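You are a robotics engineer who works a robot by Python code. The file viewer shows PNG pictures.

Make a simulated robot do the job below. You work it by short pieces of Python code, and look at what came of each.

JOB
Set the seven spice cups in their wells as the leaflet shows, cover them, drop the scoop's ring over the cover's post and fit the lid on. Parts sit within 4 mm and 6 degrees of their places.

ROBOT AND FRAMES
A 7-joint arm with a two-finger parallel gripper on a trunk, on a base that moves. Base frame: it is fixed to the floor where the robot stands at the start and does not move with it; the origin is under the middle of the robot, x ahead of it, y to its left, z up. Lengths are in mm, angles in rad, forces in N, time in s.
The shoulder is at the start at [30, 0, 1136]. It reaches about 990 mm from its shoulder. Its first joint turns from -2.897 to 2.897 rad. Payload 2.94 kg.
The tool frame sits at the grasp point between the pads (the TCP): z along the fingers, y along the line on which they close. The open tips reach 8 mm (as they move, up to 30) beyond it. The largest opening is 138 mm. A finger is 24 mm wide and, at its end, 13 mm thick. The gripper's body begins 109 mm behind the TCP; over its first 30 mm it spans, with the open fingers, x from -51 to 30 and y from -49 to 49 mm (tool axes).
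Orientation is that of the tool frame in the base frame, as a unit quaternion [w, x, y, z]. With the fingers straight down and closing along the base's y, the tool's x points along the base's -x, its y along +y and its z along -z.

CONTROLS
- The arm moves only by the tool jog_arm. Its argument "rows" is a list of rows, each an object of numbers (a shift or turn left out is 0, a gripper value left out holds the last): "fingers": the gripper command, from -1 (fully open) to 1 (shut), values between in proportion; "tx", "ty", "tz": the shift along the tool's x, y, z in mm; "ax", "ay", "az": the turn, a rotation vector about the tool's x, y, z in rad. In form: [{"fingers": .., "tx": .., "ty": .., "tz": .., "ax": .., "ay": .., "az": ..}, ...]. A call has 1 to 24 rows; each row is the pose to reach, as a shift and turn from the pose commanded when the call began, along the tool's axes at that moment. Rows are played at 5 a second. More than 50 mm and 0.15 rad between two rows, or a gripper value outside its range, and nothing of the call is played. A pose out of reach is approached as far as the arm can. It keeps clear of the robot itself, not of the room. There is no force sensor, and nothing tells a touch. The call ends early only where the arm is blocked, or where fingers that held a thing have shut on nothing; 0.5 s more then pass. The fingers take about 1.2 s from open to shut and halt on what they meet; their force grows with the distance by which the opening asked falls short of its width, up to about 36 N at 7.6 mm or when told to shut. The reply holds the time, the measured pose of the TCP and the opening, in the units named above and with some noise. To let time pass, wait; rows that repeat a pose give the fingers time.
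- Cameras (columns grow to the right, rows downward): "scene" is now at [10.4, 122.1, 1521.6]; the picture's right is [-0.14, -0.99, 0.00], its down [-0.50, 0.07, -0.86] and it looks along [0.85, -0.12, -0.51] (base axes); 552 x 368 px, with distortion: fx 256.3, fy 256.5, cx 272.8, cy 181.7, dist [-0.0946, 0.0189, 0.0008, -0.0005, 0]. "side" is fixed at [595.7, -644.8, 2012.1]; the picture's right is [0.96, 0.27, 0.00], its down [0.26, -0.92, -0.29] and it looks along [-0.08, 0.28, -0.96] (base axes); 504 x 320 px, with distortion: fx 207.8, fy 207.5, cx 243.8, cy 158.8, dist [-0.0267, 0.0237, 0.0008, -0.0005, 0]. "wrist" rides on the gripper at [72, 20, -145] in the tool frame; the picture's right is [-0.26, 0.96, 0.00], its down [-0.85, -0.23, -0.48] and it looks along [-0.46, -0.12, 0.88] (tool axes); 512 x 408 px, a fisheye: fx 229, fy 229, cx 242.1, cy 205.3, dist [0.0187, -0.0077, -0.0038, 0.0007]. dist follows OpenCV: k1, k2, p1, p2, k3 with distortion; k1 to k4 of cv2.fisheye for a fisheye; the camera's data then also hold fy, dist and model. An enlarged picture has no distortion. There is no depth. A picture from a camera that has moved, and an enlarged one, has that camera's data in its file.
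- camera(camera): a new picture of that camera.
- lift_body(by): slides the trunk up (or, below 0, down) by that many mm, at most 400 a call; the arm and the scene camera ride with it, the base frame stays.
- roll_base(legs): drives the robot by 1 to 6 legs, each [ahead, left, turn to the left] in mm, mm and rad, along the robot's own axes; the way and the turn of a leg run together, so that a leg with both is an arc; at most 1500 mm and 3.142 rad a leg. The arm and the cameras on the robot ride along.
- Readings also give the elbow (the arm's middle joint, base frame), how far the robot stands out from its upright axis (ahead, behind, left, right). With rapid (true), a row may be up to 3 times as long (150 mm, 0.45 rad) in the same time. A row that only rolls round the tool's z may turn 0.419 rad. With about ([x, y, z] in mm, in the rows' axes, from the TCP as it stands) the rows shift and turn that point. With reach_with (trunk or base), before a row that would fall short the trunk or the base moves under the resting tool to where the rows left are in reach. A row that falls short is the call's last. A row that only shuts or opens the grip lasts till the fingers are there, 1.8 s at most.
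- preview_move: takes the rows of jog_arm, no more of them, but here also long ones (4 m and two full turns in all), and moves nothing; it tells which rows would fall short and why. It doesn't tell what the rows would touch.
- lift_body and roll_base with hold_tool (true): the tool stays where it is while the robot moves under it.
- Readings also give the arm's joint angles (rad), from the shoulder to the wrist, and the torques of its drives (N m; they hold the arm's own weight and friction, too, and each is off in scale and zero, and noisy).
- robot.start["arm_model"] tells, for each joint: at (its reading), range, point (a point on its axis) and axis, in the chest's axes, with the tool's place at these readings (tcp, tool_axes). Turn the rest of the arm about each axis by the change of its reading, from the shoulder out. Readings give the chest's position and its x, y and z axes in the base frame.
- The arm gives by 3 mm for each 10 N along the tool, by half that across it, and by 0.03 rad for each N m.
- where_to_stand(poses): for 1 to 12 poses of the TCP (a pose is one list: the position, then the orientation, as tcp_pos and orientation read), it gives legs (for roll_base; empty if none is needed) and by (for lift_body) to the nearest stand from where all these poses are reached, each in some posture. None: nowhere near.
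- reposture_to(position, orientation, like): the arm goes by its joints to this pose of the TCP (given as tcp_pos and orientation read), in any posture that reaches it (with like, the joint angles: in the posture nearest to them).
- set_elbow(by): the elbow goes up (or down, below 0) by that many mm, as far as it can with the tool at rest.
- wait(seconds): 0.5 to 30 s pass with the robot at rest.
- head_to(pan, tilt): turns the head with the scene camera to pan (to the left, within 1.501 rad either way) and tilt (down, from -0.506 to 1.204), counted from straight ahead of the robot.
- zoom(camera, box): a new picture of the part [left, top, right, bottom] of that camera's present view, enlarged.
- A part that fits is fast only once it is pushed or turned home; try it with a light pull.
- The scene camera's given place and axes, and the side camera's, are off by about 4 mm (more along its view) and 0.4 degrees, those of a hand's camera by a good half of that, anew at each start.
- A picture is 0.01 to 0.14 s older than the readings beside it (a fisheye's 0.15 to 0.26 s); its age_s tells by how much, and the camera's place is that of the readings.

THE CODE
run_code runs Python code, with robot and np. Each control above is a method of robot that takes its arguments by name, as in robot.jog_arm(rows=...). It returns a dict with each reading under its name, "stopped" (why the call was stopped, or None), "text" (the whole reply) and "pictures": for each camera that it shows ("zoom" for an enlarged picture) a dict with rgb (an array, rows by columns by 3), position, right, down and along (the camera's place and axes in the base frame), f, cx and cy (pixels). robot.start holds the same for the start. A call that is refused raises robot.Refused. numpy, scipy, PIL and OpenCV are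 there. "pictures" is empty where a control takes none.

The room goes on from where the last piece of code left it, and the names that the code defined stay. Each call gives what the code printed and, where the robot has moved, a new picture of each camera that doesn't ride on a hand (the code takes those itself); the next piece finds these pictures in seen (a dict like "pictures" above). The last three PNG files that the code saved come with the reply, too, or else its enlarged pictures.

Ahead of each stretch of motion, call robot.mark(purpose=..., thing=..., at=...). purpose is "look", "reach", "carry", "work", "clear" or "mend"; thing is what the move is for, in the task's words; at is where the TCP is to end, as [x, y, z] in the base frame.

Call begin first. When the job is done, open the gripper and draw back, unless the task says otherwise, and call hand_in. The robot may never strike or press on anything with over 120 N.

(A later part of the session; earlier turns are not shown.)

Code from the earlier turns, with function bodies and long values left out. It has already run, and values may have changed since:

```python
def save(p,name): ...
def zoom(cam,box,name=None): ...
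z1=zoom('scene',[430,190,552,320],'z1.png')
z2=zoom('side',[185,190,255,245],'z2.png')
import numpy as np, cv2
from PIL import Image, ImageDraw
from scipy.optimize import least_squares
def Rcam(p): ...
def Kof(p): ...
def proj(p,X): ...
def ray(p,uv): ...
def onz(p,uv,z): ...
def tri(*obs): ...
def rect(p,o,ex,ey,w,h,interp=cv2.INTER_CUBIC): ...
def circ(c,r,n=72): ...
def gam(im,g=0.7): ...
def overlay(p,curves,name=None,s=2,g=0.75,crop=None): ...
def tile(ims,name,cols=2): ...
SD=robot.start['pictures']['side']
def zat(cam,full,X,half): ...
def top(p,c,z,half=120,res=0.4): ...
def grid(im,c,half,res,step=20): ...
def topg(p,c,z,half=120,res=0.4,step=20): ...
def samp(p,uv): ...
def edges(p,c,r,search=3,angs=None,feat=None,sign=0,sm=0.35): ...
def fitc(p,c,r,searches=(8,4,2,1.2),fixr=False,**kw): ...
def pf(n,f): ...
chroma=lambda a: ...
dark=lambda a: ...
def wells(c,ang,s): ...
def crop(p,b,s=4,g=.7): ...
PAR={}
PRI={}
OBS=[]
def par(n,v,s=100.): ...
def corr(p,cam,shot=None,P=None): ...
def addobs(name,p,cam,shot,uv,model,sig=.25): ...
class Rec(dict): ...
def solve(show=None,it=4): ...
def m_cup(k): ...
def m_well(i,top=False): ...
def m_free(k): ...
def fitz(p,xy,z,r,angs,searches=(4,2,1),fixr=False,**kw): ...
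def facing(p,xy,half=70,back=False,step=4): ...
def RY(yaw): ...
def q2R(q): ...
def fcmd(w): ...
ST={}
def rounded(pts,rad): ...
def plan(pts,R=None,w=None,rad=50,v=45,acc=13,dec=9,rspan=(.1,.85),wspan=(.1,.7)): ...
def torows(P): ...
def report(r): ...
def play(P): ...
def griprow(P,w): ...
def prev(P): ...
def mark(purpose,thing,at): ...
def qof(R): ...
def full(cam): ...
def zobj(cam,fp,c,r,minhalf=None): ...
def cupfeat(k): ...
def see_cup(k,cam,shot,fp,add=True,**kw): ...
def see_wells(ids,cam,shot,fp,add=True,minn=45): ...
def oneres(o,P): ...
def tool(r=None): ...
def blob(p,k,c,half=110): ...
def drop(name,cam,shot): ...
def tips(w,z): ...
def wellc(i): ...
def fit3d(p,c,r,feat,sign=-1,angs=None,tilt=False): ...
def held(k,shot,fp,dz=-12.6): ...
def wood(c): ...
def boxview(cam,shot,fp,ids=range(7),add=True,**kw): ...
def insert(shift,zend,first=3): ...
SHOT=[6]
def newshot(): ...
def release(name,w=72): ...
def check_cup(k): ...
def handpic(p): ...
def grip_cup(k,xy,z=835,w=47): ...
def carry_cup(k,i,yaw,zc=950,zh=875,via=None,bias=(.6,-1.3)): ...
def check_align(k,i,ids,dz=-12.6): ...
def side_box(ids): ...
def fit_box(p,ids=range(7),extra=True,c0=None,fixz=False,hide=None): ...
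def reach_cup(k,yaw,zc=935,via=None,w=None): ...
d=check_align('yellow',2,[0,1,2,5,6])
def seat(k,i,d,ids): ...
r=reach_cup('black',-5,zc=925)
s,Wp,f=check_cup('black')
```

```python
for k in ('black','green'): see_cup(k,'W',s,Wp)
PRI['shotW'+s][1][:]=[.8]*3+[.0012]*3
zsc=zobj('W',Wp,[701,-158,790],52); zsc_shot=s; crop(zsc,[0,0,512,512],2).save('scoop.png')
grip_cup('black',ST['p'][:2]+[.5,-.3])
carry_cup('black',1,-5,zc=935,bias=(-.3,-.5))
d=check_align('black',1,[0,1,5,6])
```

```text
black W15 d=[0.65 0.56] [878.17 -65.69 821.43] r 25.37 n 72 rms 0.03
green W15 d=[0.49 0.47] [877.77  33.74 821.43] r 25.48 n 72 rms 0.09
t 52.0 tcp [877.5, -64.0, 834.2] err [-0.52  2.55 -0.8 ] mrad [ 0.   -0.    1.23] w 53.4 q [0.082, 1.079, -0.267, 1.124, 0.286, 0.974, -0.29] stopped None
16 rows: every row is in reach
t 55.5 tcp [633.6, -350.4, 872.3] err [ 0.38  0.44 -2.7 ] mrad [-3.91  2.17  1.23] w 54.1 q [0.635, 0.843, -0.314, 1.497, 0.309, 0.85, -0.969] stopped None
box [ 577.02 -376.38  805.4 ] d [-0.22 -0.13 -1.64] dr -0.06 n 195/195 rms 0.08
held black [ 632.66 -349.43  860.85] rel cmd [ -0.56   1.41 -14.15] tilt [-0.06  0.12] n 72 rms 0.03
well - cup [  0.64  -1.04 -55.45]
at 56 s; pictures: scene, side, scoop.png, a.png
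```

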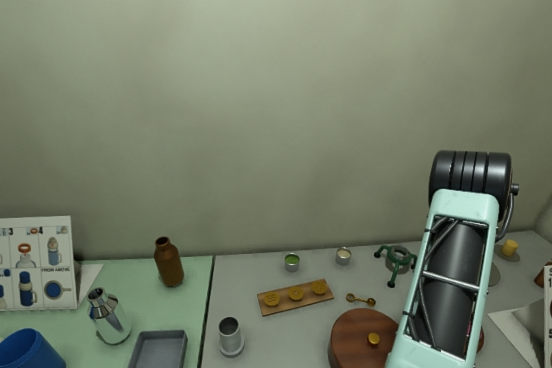

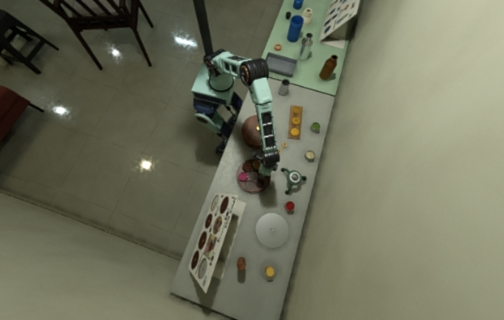

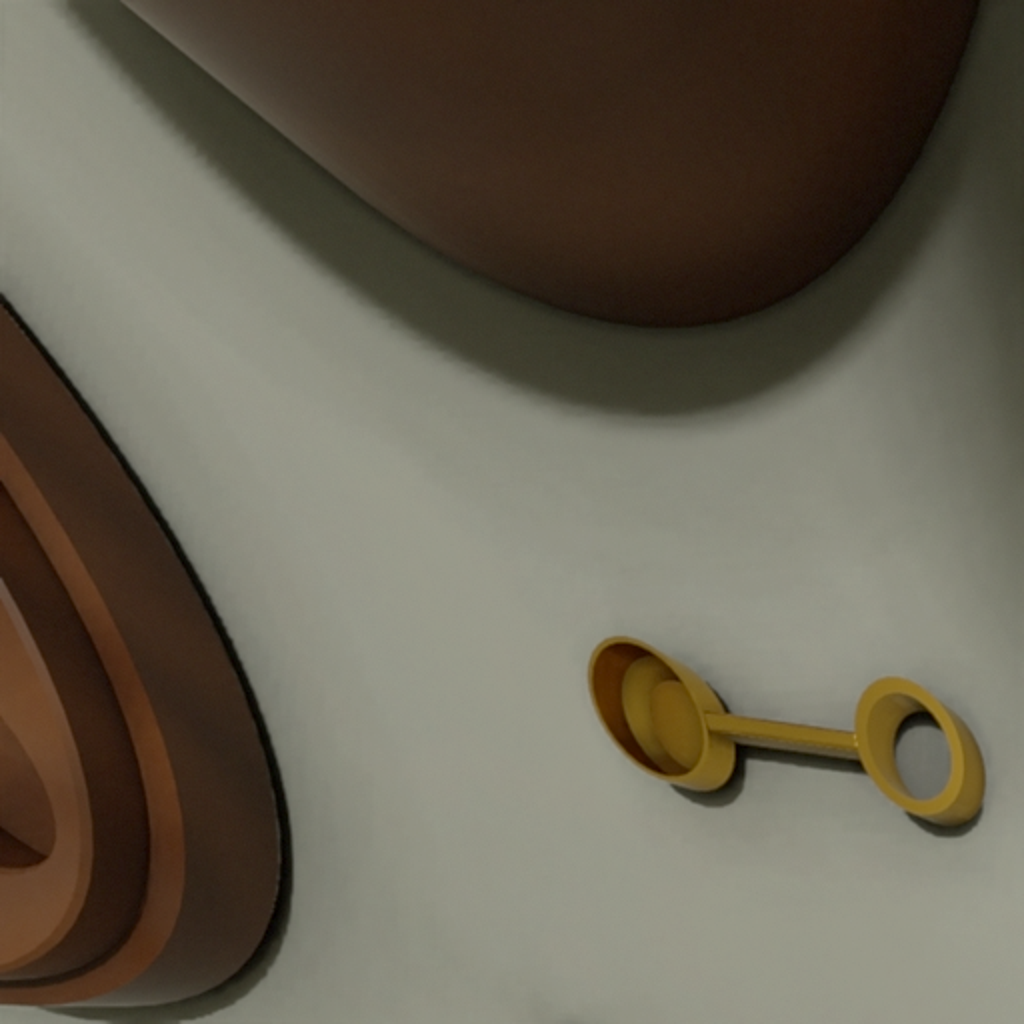

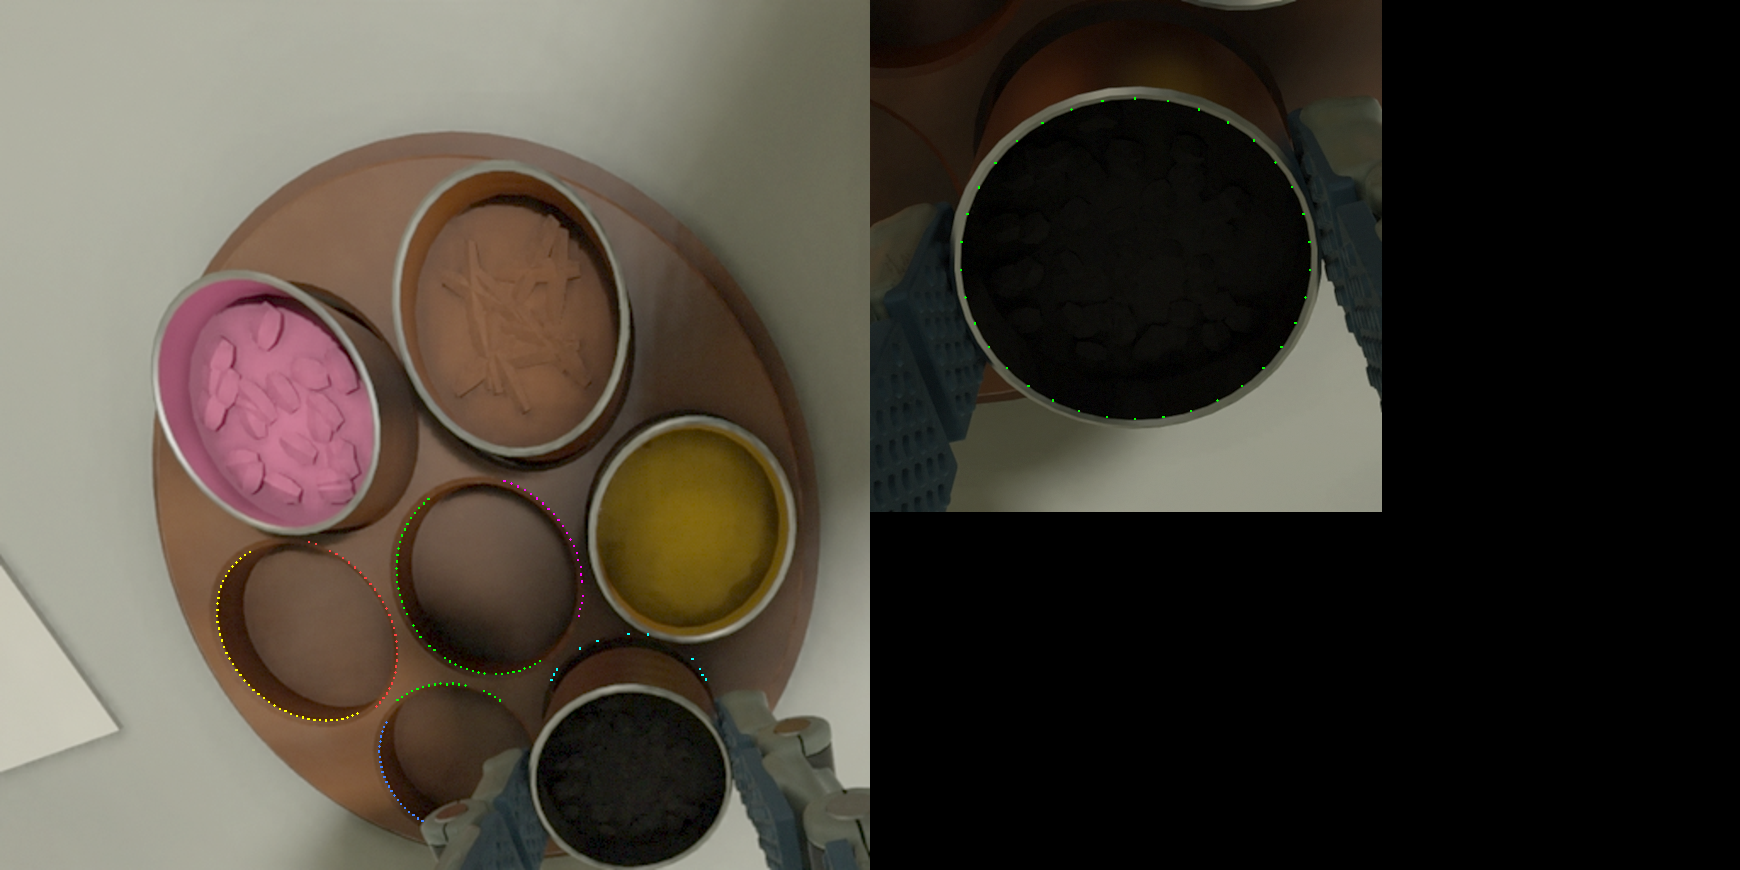

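```python
def seat(k,i,d,ids,z=847.7):
    play(insert(d,z)); e=check_align(k,i,ids)
    assert abs(e[2]+26.7)<1.7 and np.linalg.norm(e[:2])<1.8,'not seated'
    Image.open('a.png').save('seat.png')
seat('black',1,[.2,-.7],[0,5,6]); solve(show=['camW','box','zrim','cream'])
see_cup('cream','D','x',SD,add=False)
release('black spice cup'); r=reach_cup('cream',-5,zc=940)
s,Wp,f=check_cup('cream')
```

```text
t 57.2 tcp [632.9, -349.4, 846.9] err [-0.52  2.14 -0.8 ] mrad [-4.    0.17  1.23] w 54.1 q [0.646, 0.888, -0.298, 1.492, 0.319, 0.806, -0.976] stopped None
box [ 577.8  -376.65  807.46] d [ 0.56 -0.4   0.42] dr -0.07 n 192/192 rms 0.09
held black [ 633.52 -351.34  834.41] rel cmd [  0.1    0.2  -13.29] tilt [-0.02  0.21] n 72 rms 0.04
well - cup [  0.56   0.6  -26.95]
camW [-0.03  2.79  1.4   2.01 -6.47 -1.6 ] +- [0.54 0.97 1.7  0.76 0.78 0.82]
zrim [821.33] +- [1.93]
box [ 577.3  -376.22  806.92] +- [0.52 0.52 1.9 ]
cream [ 876.4  -163.48] +- [0.68 0.69]
worst [(0.42, 'cream', 'S', '0'), (0.39, 'yellow', 'D', '0'), (0.37, 'green', 'D', '0'), (0.37, 'brown', 'D', '0')]
cream Dx d=[ 0.57 -0.16] [ 876.97 -163.64  821.33] r 25.52 n 57 rms 0.33
t 57.7 tcp [633.0, -349.5, 846.8] err [-0.42  2.04 -0.9 ] mrad [-4.    0.17  1.23] w 71.7 q [0.646, 0.888, -0.298, 1.492, 0.319, 0.806, -0.976] stopped None
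14 rows: every row is in reach
t 61.3 tcp [876.5, -160.9, 864.3] err [0.1  2.58 0.3 ] mrad [-4.    0.17  1.23] w 71.7 q [0.236, 1.122, -0.288, 0.942, 0.288, 1.11, -0.408] stopped None
cam vs cmd [  71.01   18.76 -146.4 ]
cream [ 877.33 -165.11  823.52] d [ 0.93 -1.63  2.2 ] rel cmd [  0.93  -1.63 -40.48] n 72 rms 0.05
cream D18 d=[0.97 0.72] [ 877.37 -162.76  821.33] r 24.94 n 55 rms 0.30
at 61 s; pictures: scene, side, seat.png, w.png, a.png
```

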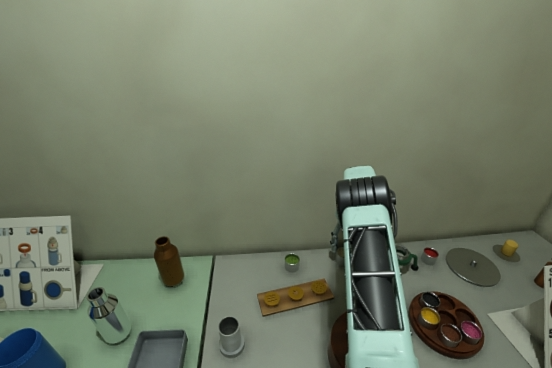

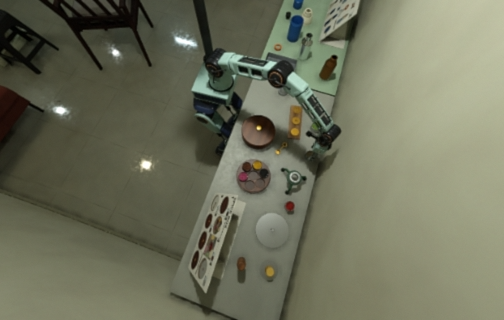

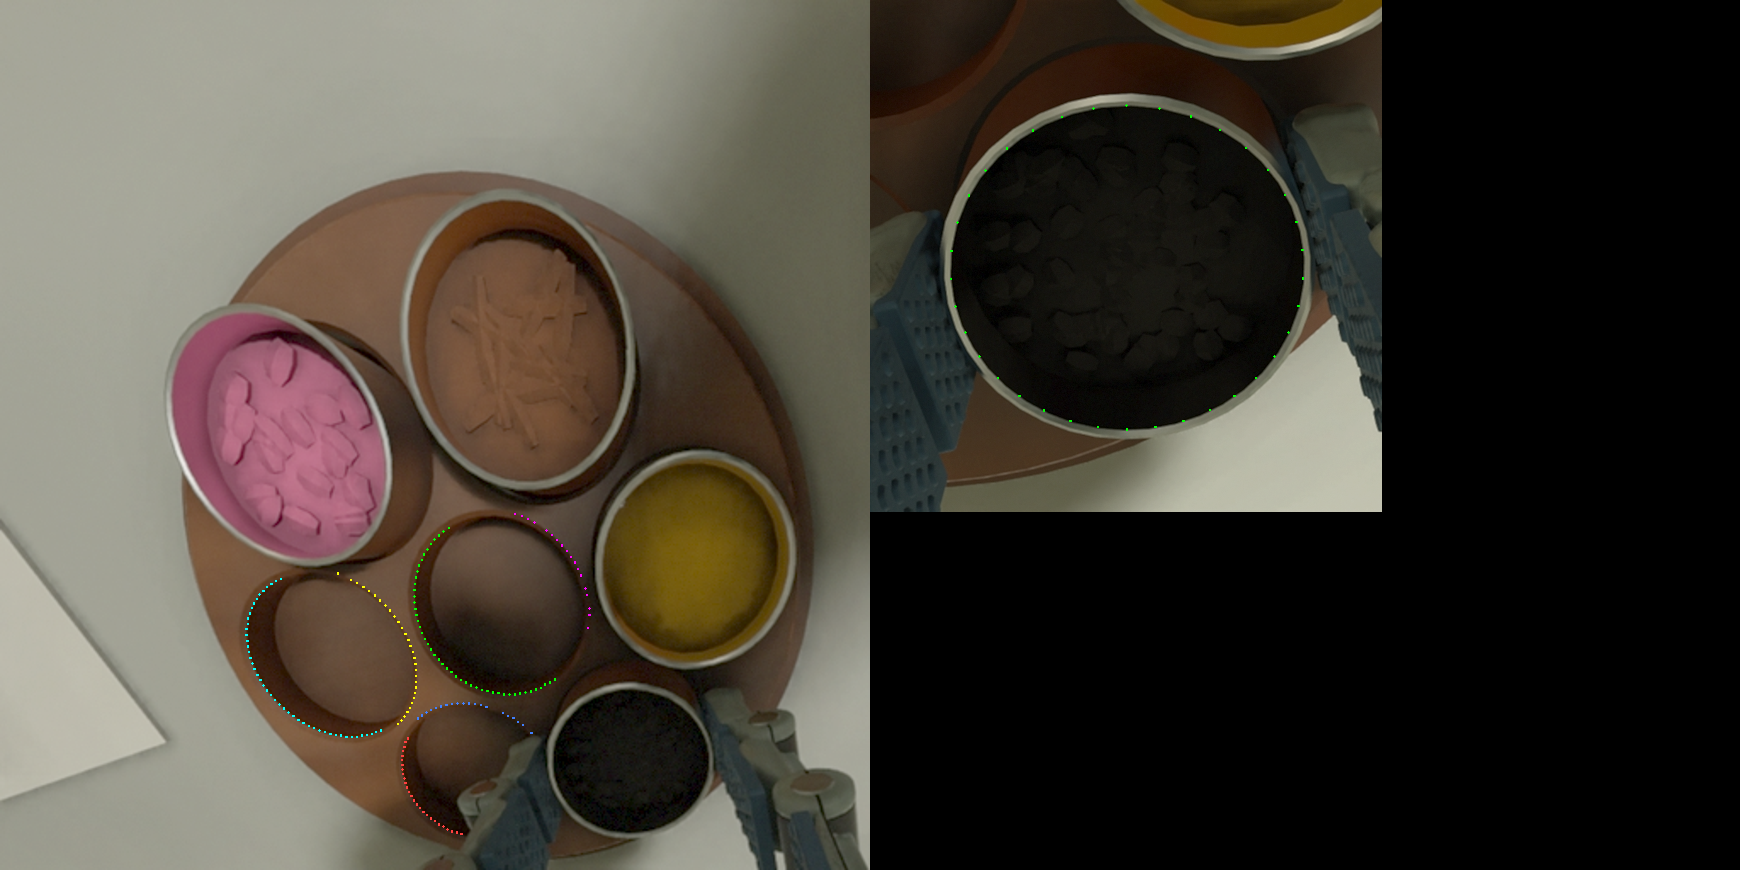

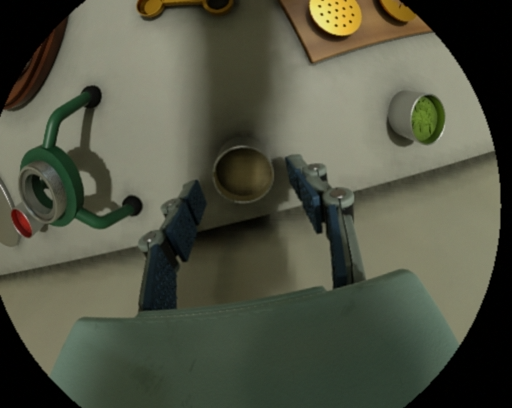

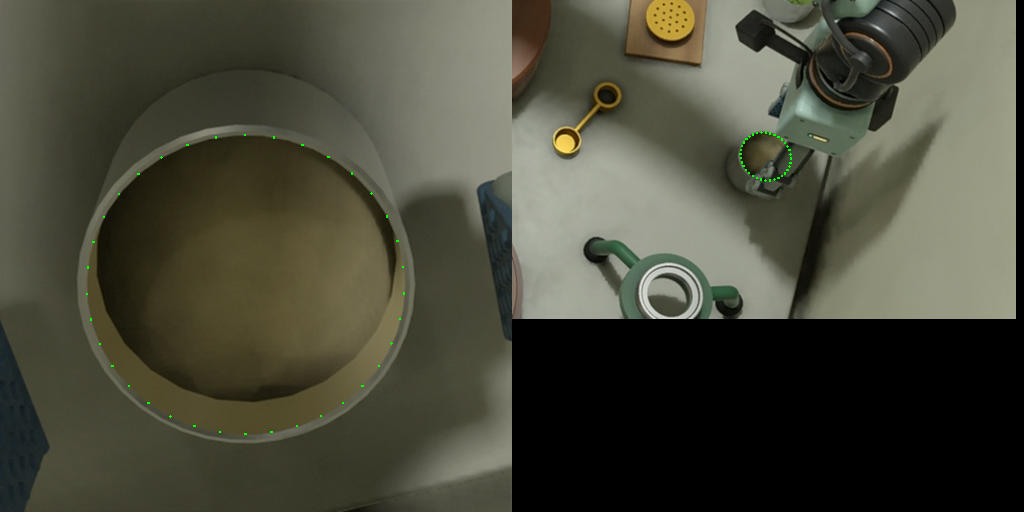

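```python
def carry_cup(k,i,yaw,zc=950,zh=875,via=None,bias=(0,-.8),rspan=(.25,.85)):
    x,y,_=wellc(i); p0=ST['p'].copy(); x+=bias[0]; y+=bias[1]
    P=plan([[p0[0],p0[1],zc]]+([via] if via else [])+[[x,y,zc],[x,y,zh]],RY(yaw),rad=[70]+([100] if via else [])+[45],rspan=rspan); prev(P)
    mark('carry',k+' spice cup',[x,y,zh-28]); return play(P)
z=side_box([0,5,6])
grip_cup('cream',ST['p'][:2]+[.5,-1])
carry_cup('cream',6,-65,zc=955,bias=(.3,-.5))
d=check_align('cream',6,[0,5,6])
```

```text
side: wells [0, 5, 6] [[-0.11 -0.09 62.  ]
 [-0.11 -0.11 65.  ]
 [-0.18 -0.02 64.  ]]
t 63.5 tcp [874.0, -163.8, 834.2] err [-2.9   0.68 -0.8 ] mrad [-4.    0.17  1.23] w 53.7 q [0.243, 1.169, -0.279, 0.935, 0.291, 1.07, -0.412] stopped None
19 rows: every row is in reach
t 67.6 tcp [626.9, -411.7, 871.4] err [-1.3   0.81 -3.6 ] mrad [1.08 1.69 0.08] w 53.7 q [0.623, 0.997, -0.522, 1.269, 0.515, 1.009, -0.086] stopped None
box [ 578.15 -375.94  805.43] d [ 0.86  0.27 -1.49] dr -0.03 n 125/125 rms 0.08
held cream [ 628.37 -413.07  861.29] rel cmd [  0.18  -0.56 -13.71] tilt [ 0.15 -0.27] n 72 rms 0.04
well - cup [  0.38   1.34 -55.87]
at 68 s; pictures: scene, side, a.png
```

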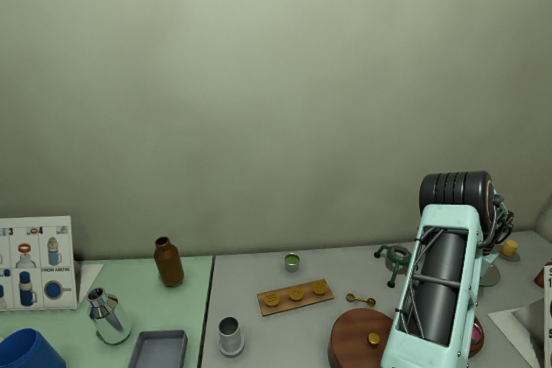

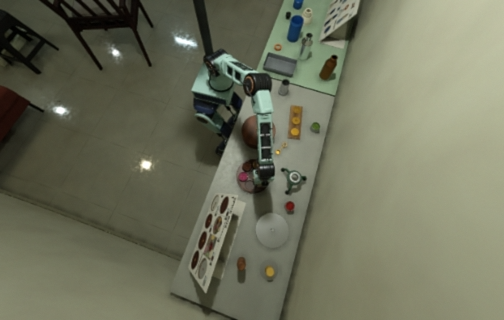

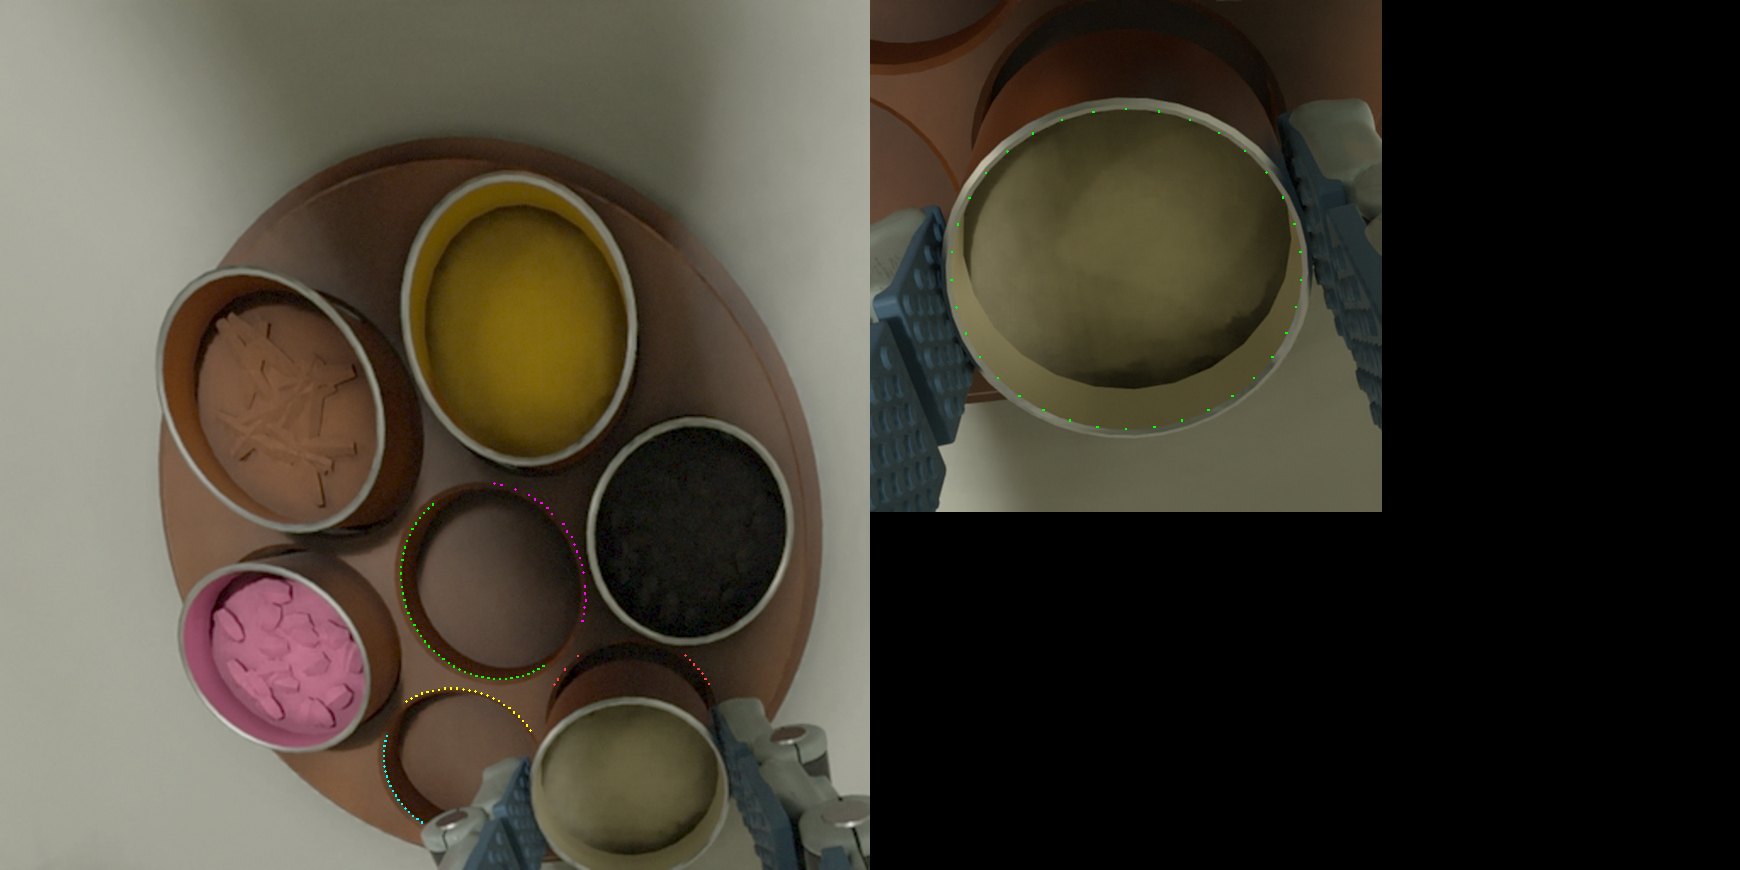

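```python
seat('cream',6,[.4,1.1],[0,5]); solve(show=['camW','box','zrim','green'])
see_cup('green','D','x',SD,add=False)
release('cream spice cup'); r=reach_cup('green',-5,zc=930)
s,Wp,f=check_cup('green')
```

```text
t 69.4 tcp [627.2, -410.4, 846.9] err [-1.4   1.01 -0.8 ] mrad [1.07 1.69 1.16] w 53.7 q [0.628, 1.033, -0.504, 1.276, 0.527, 0.963, -0.093] stopped None
box [ 577.12 -376.52  807.51] d [-0.17 -0.3   0.59] dr -0.05 n 116/116 rms 0.11
held cream [ 627.7  -412.02  834.54] rel cmd [ -0.9   -0.62 -13.16] tilt [ 0.14 -0.08] n 72 rms 0.04
well - cup [  0.02  -0.28 -27.03]
camW [-0.09  2.87  1.48  2.01 -6.49 -1.64] +- [0.48 0.96 1.68 0.76 0.78 0.81]
zrim [821.28] +- [1.93]
box [ 577.39 -376.32  806.87] +- [0.45 0.44 1.9 ]
green [877.44  33.35] +- [0.62 0.6 ]
worst [(0.42, 'cream', 'S', '0'), (0.39, 'yellow', 'D', '0'), (0.37, 'green', 'D', '0'), (0.37, 'brown', 'D', '0')]
green Dx d=[0.16 0.11] [877.6   33.46 821.28] r 24.88 n 70 rms 0.24
t 70.2 tcp [627.2, -410.4, 846.7] err [-1.4   1.01 -1.  ] mrad [1.08 1.69 0.08] w 72.1 q [0.628, 1.035, -0.503, 1.276, 0.527, 0.963, -0.093] stopped None
23 rows: every row is in reach
t 75.1 tcp [876.0, 33.1, 864.0] err [-1.44 -0.25  0.  ] mrad [ 1.91 -2.09  1.23] w 72.1 q [-0.091, 0.991, -0.281, 1.22, 0.29, 0.969, -0.148] stopped None
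cam vs cmd [  73.35   17.52 -145.  ]
green [876.66  33.49 819.45] d [-0.78  0.14 -1.83] rel cmd [ -0.78   0.14 -44.55] n 72 rms 0.05
green D21 d=[ 0.66 -0.18] [878.1   33.17 821.28] r 25.20 n 52 rms 0.31
at 75 s; pictures: scene, side, seat.png, w.png, a.png
```

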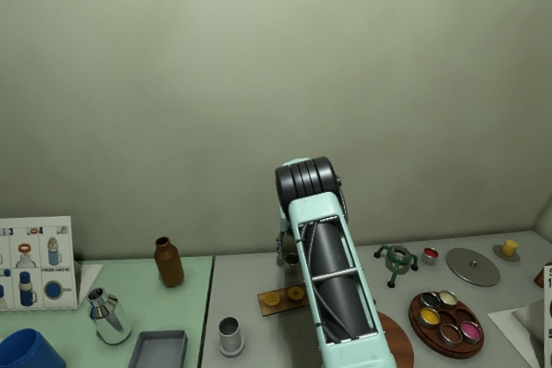

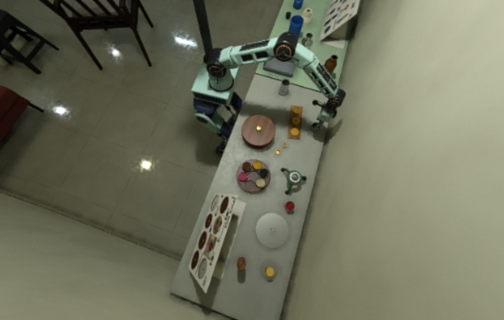

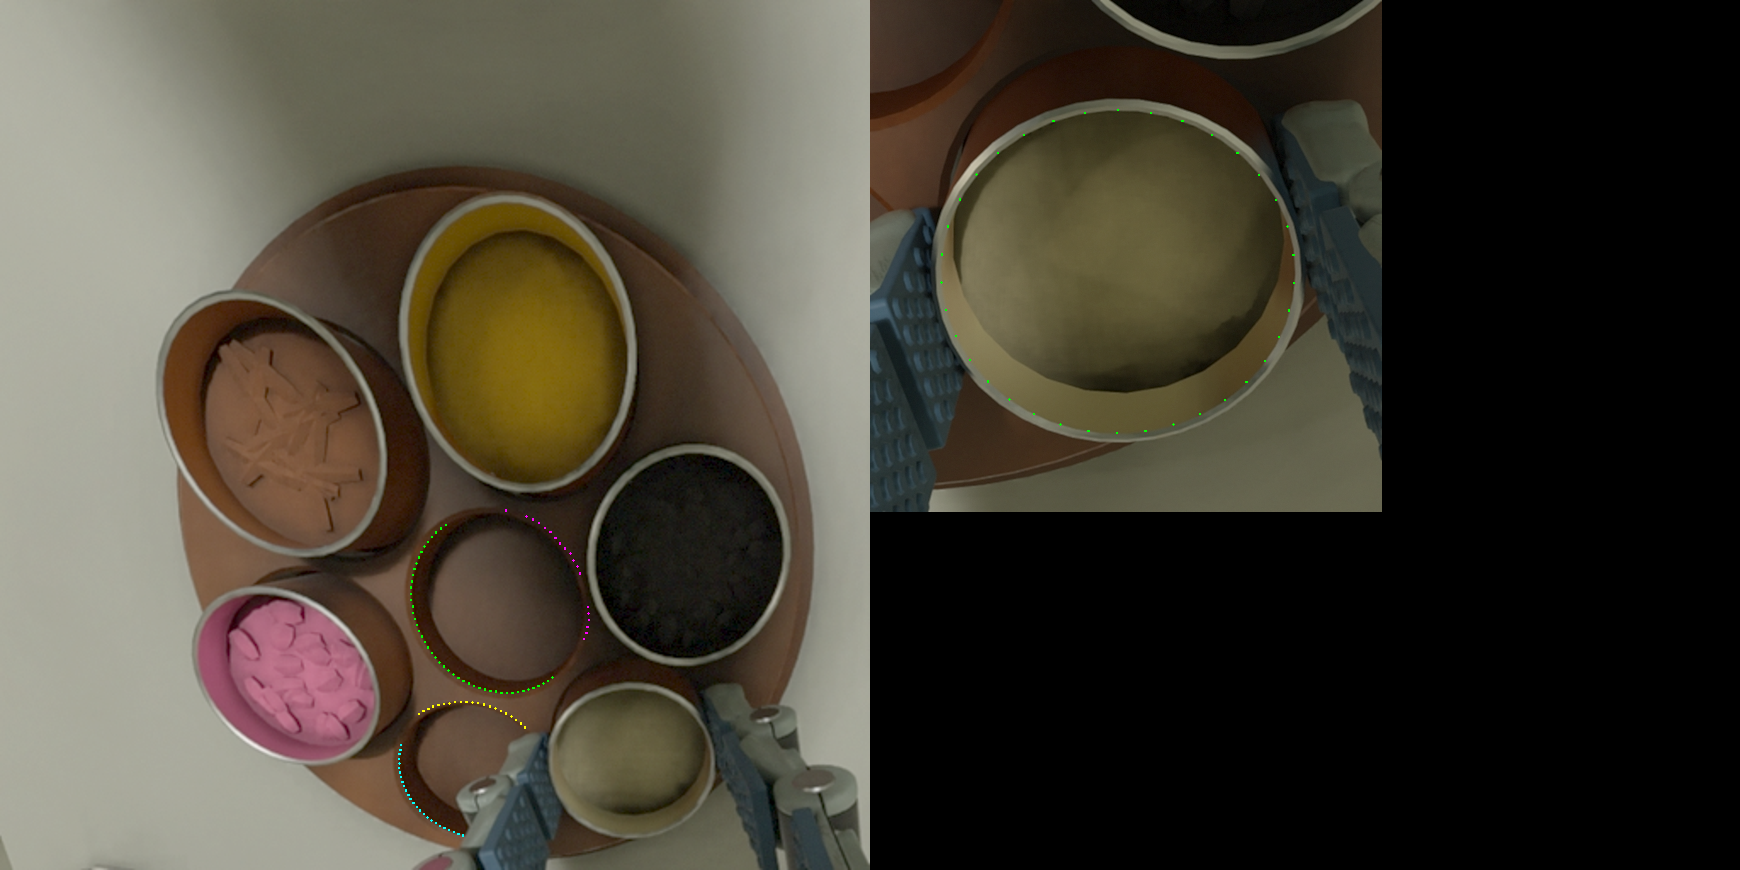

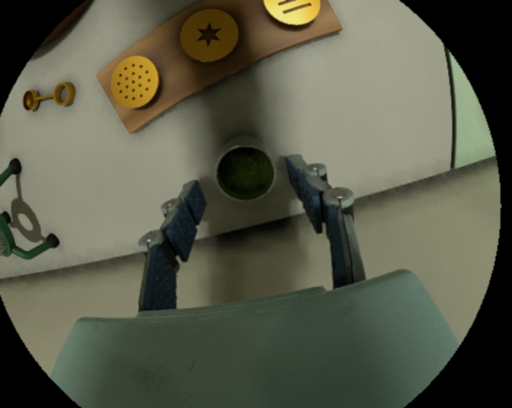

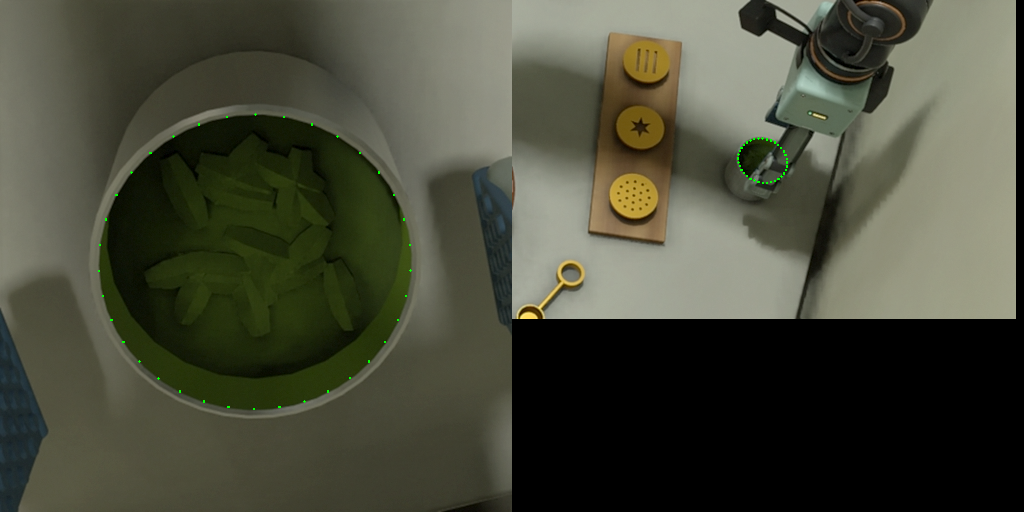

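```python
print('leaflet TL',tri((corr(z1,'S','0'),[229,69]),(corr(z2,'D'),[354,29])))
print('leaflet BL',onz(corr(z2,'D'),[223,15],780),'strut',onz(corr(z2,'D'),[363,151],780),'plate',onz(corr(z2,'D'),[403,72],780))
WELL=dict(pink=4,brown=3,yellow=2,black=1,cream=6,green=5,red=0)
par('zseat',833.5)
def m_seat(k): return lambda P:(np.r_[P['in_'+k],P['zseat']],P['rin'][0])
def see_seated(ks,cam,shot,fp,add=True):
    z=zobj(cam,fp,PAR['box']+[0,0,15],105); p=corr(z,cam,shot); L=[]
    for k in ks:
        par('in_'+k,wellc(WELL[k])[:2]); c,r=m_seat(k)(PAR)
        f=fitc(p,c,25.1,searches=(1.8,1.2,.8),feat=cupfeat(k),sign=-1); pf('%s %s off well %s'%(k,cam,f['c'][:2]-wellc(WELL[k])[:2]),f); L.append(circ(f['c'],f['r'],36))
        if add: addobs('in_'+k,z,cam,shot,f['uv'],m_seat(k),.5 if k in('yellow','cream') else .3)
    return overlay(p,L,s=2)
SCn=full('S'); done=['pink','brown','yellow','black','cream']
tile([see_seated(done,'D',s,SD),see_seated(done,'S',s,SCn)],'a.png',1); z=side_box([0,5])
solve(show=['zseat','zrim','box']+['in_'+k for k in done])
```

```text
leaflet TL (array([ 534.74, -538.08, 1042.52]), [0.33094496390063677, 0.33094496390056344])
leaflet BL [[ 384.95 -531.75  780.  ]] strut [[ 559.79 -622.58  780.  ]] plate [[ 577.69 -537.81  780.  ]]
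pink D off well [ 0.51 -0.57] [ 521.61 -402.81  833.5 ] r 24.80 n 72 rms 0.17
brown D off well [-0.7   0.91] [ 526.09 -339.62  833.5 ] r 24.77 n 68 rms 0.15
yellow D off well [1.12 0.17] [ 584.19 -314.42  833.5 ] r 25.19 n 71 rms 0.20
black D off well [-1.22 -0.37] [ 632.46 -350.75  833.5 ] r 24.79 n 72 rms 0.16
cream D off well [-0.42  0.67] [ 627.57 -411.43  833.5 ] r 25.13 n 63 rms 0.27
pink S off well [ 0.27 -0.02] [ 521.36 -402.27  833.5 ] r 25.24 n 71 rms 0.16
brown S off well [-0.98  1.53] [ 525.81 -339.    833.5 ] r 25.22 n 72 rms 0.24
yellow S off well [0.8  0.82] [ 583.88 -313.78  833.5 ] r 25.43 n 72 rms 0.26
black S off well [-1.46  0.13] [ 632.22 -350.25  833.5 ] r 25.22 n 72 rms 0.14
cream S off well [-0.94  1.26] [ 627.05 -410.84  833.5 ] r 25.31 n 66 rms 0.33
side: wells [0, 5] [[-0.08 -0.1  63.  ]
 [-0.08 -0.09 65.  ]]
zrim [821.3] +- [1.92]
box [ 577.39 -376.32  806.88] +- [0.45 0.44 1.9 ]
zseat [832.98] +- [2.18]
in_pink [ 521.57 -402.68] +- [0.48 0.52]
in_brown [ 526.09 -339.4 ] +- [0.48 0.53]
in_yellow [ 584.24 -314.21] +- [0.52 0.58]
in_black [ 632.53 -350.65] +- [0.5  0.55]
in_cream [ 627.47 -411.27] +- [0.54 0.58]
worst [(0.43, 'cream', 'S', '0'), (0.39, 'yellow', 'D', '0'), (0.37, 'green', 'D', '0'), (0.36, 'brown', 'D', '0')]
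at 75 s; pictures: a.png
```

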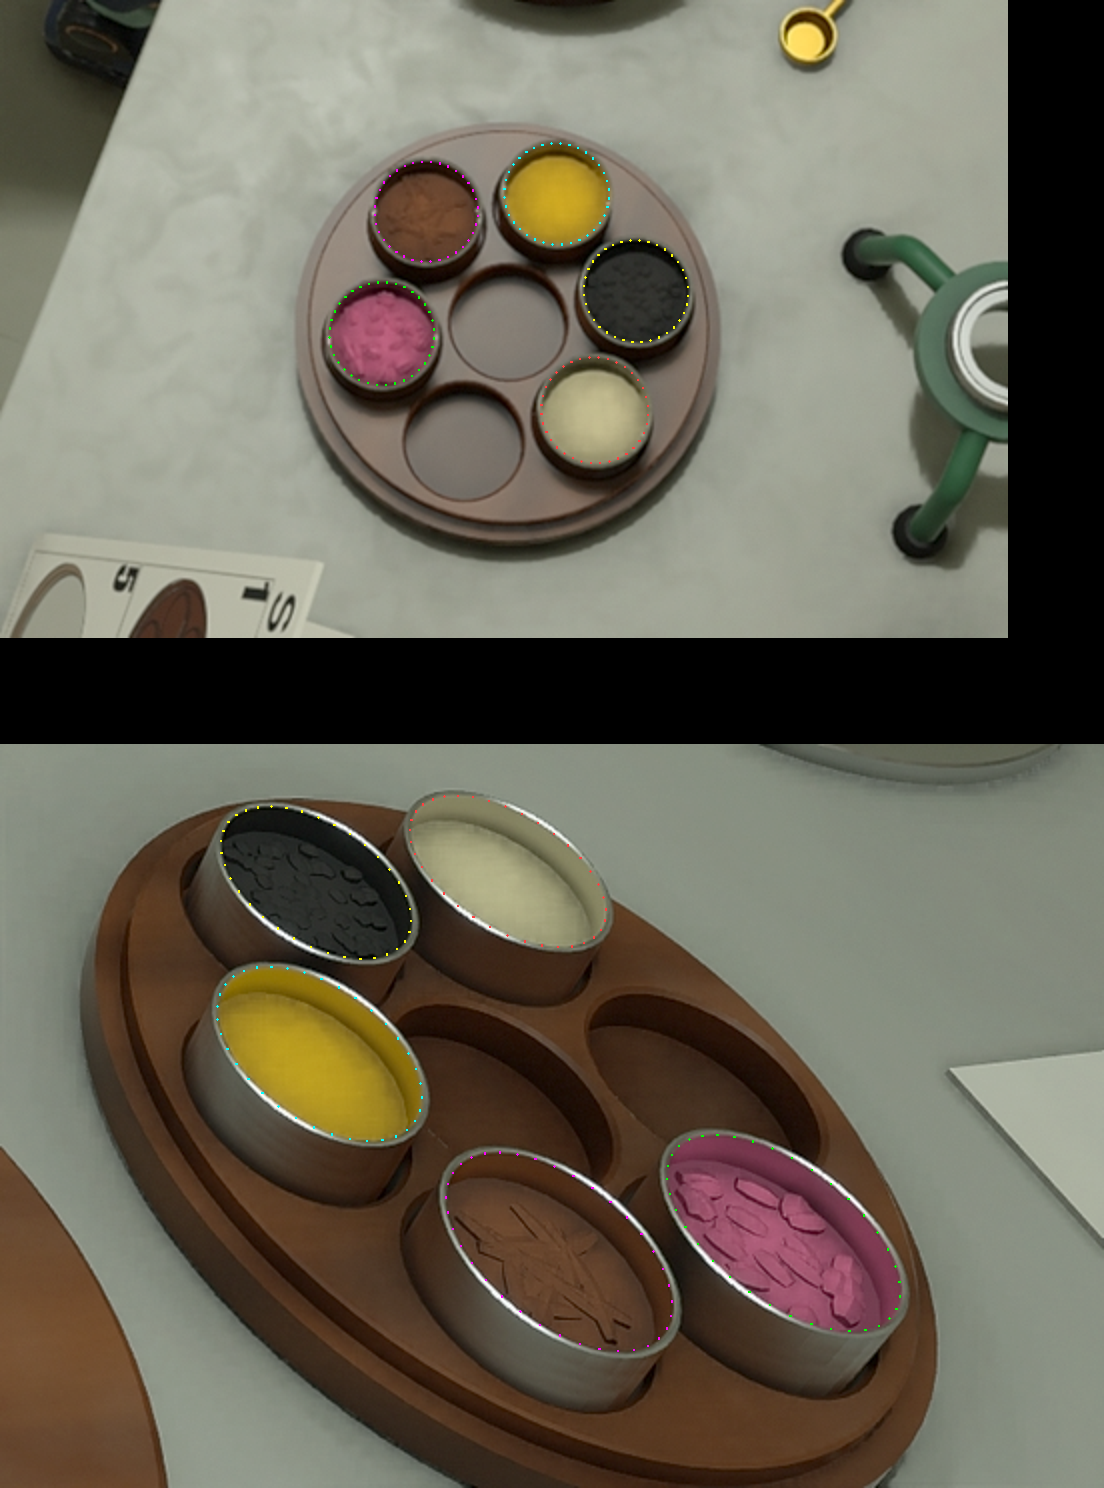

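```python
def finger_mask(p,uv,w):
    T,R=ST['p'],ST['R']; m=np.zeros(p['rgb'].shape[:2],np.uint8)
    for sg in (1,-1):
        for z0,z1,y0,y1,y2,y3 in ((33,-30,w/2-1.5,w/2+20,w/2-1.5,w/2+28),(-30,-100,w/2-1.5,w/2+28,10,45)):
            X=np.array([[x,sg*y,z] for x in (-16,16) for y,z in ((y0,z0),(y1,z0),(y2,z1),(y3,z1))]); q=proj(p,T+X@R.T)
            cv2.fillConvexPoly(m,cv2.convexHull(q.astype(np.int32)),1)
    i=np.round(uv).astype(int); return m[i[:,1],i[:,0]]==0
def rims_view(ks,shot,fp,dz=-13.5,w=54):
    z=zobj('W',fp,PAR['box']+[0,0,26],92); p=corr(z,'W',shot); t=np.zeros(3)
    for s in (3.5,2,1,.6):
        E=[]
        for k in ks:
            c=m_seat(k)(PAR)[0]; uv,P=edges(p,c+t,25.4,s,feat=cupfeat(k),sign=-1,sm=.25)
            if len(uv)==0: continue
            ok=finger_mask(p,uv,w)
            if dz is not None:
                for h in np.linspace(ST['p'][2]+dz,max(c[2],ST['p'][2]+dz-43),5): ok&=np.hypot(*(onz(p,uv,h)-ST['p'])[:,:2].T)>30
            if ok.sum()>3: E.append((c,uv[ok]))
        res=lambda x:np.r_[np.concatenate([np.hypot(*(onz(p,uv,c[2]+x[2])-c-x[:3])[:,:2].T)-25.4-x[3] for c,uv in E]),x[3]*3]
        sol=least_squares(res,np.r_[t,0],loss='cauchy',f_scale=max(.2,s/5)); t=sol.x[:3]
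    ok=np.abs(sol.fun)<.5; print('rims d',t,'dr %.2f n %d/%d rms %.2f'%(sol.x[3],ok.sum(),len(ok),np.sqrt(np.mean(sol.fun[ok]**2))))
    return t,overlay(p,[onz(p,uv,830) for c,uv in E],s=1.7,g=.55)
def check_align2(k,ks,dz=-13.5):
    s,Wp=newshot(); t,im=rims_view(ks,s,Wp,dz); f,im2=held(k,s,Wp,dz); d=np.r_[wellc(WELL[k])[:2],PAR['zseat']]+t-f['c3']; print('seat - cup',d); tile([im,im2],'a.png'); return d
grip_cup('green',ST['p'][:2]+[0,0])
carry_cup('green',5,-5,zc=935,bias=(0,-1))
d1=check_align('green',5,[0,5]); d=check_align2('green',done)
```

```text
t 77.2 tcp [876.2, 34.7, 833.8] err [-1.24  1.35 -1.2 ] mrad [ 2.   -0.09  1.23] w 54.0 q [-0.086, 1.038, -0.269, 1.216, 0.295, 0.923, -0.15] stopped None
20 rows: every row is in reach
t 81.6 tcp [571.6, -437.6, 874.4] err [-0.1   1.43 -0.6 ] mrad [-2.    0.09  1.23] w 54.0 q [0.826, 0.923, -0.319, 1.326, 0.316, 0.939, -1.129] stopped None
box [ 571.2  -381.44  820.89] d [-6.19 -5.13 14.01] dr -0.03 n 55/55 rms 0.16
held green [ 573.77 -439.89  863.16] rel cmd [  2.07  -0.86 -11.84] tilt [-0.01  0.51] n 71 rms 0.05
well - cup [ -8.26  -3.27 -42.27]
rims d [ 0.72 -1.69 -1.34] dr -0.06 n 256/258 rms 0.21
held green [ 573.78 -439.9   863.12] rel cmd [  2.08  -0.87 -11.88] tilt [0.01 0.49] n 72 rms 0.05
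seat - cup [ -1.36   0.17 -31.49]
at 82 s; pictures: scene, side, a.png
```

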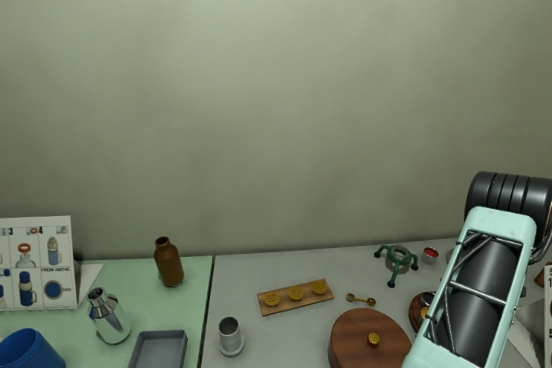

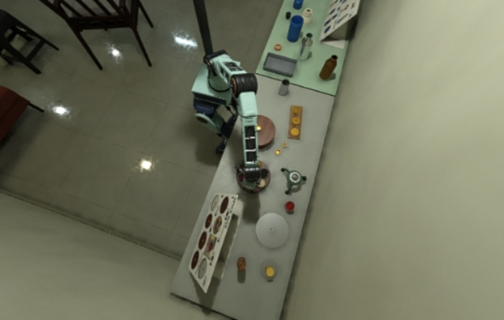

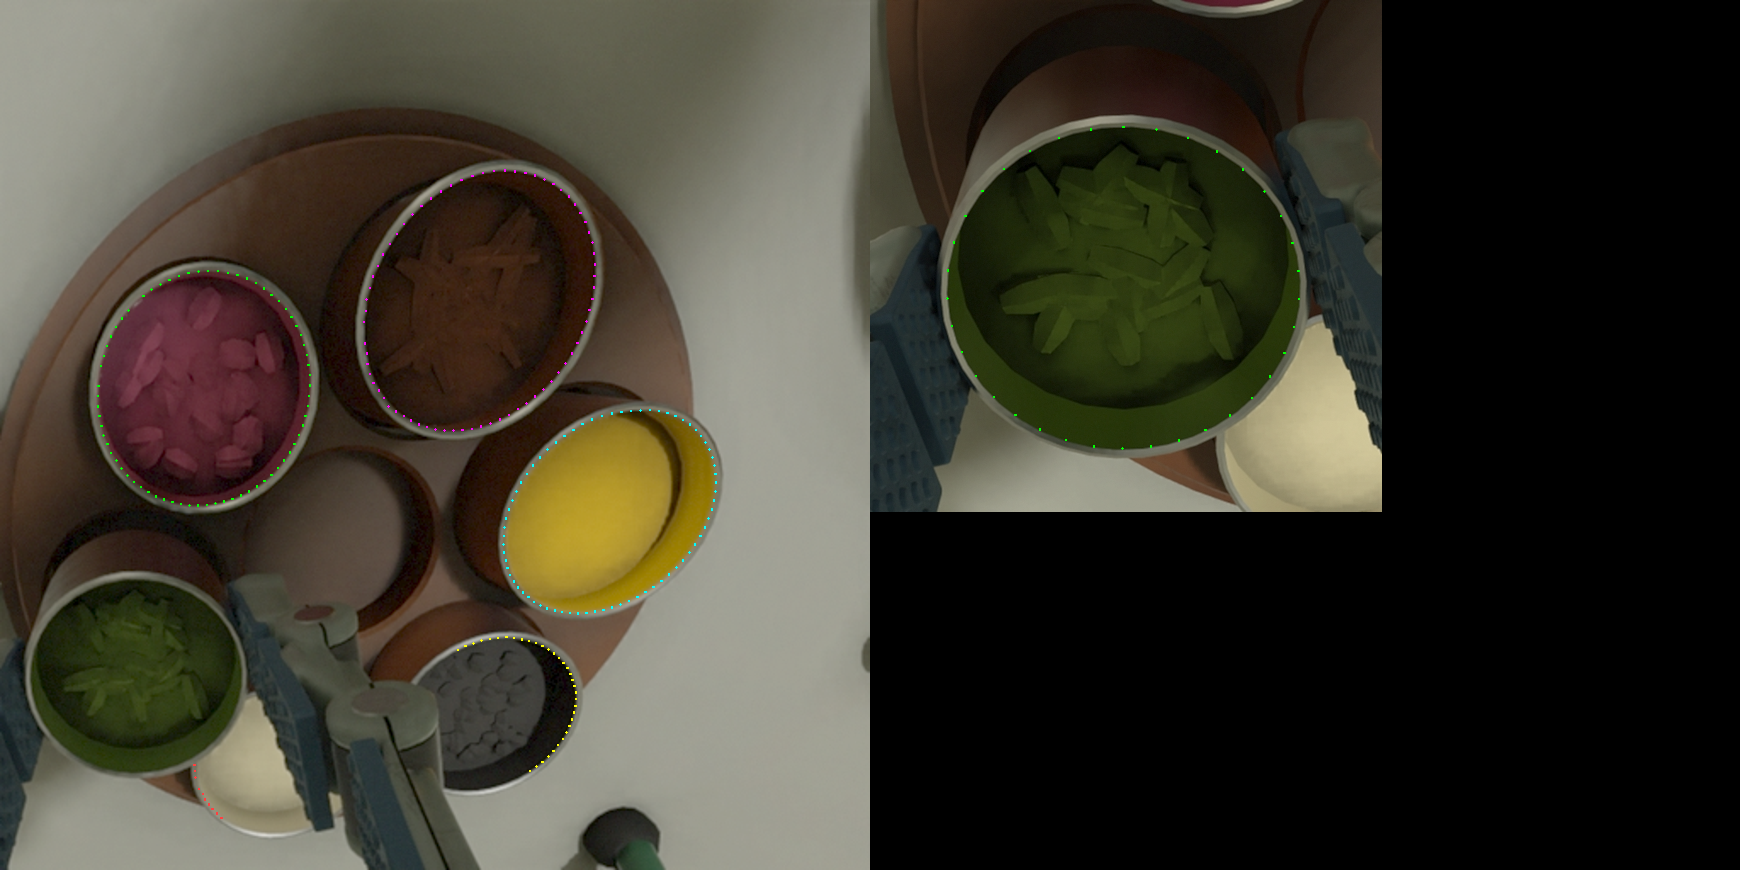

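```python
OBS[:]=[o for o in OBS if (o[2],o[3])!=('W',str(SHOT[0]-1))]
play(insert([-1.4,.2],847)); d=check_align2('green',done)
```

```text
t 83.2 tcp [569.7, -438.1, 845.1] err [-0.6   0.73 -1.9 ] mrad [-2.    0.09  1.23] w 54.0 q [0.836, 0.967, -0.305, 1.332, 0.325, 0.89, -1.136] stopped None
rims d [-0.35 -0.52 -1.18] dr -0.13 n 255/269 rms 0.19
held green [ 570.75 -438.54  832.79] rel cmd [  0.45   0.29 -14.21] tilt [0.21 0.26] n 72 rms 0.04
seat - cup [ 0.6  -0.01 -1.  ]
at 83 s; pictures: scene, side, a.png
```

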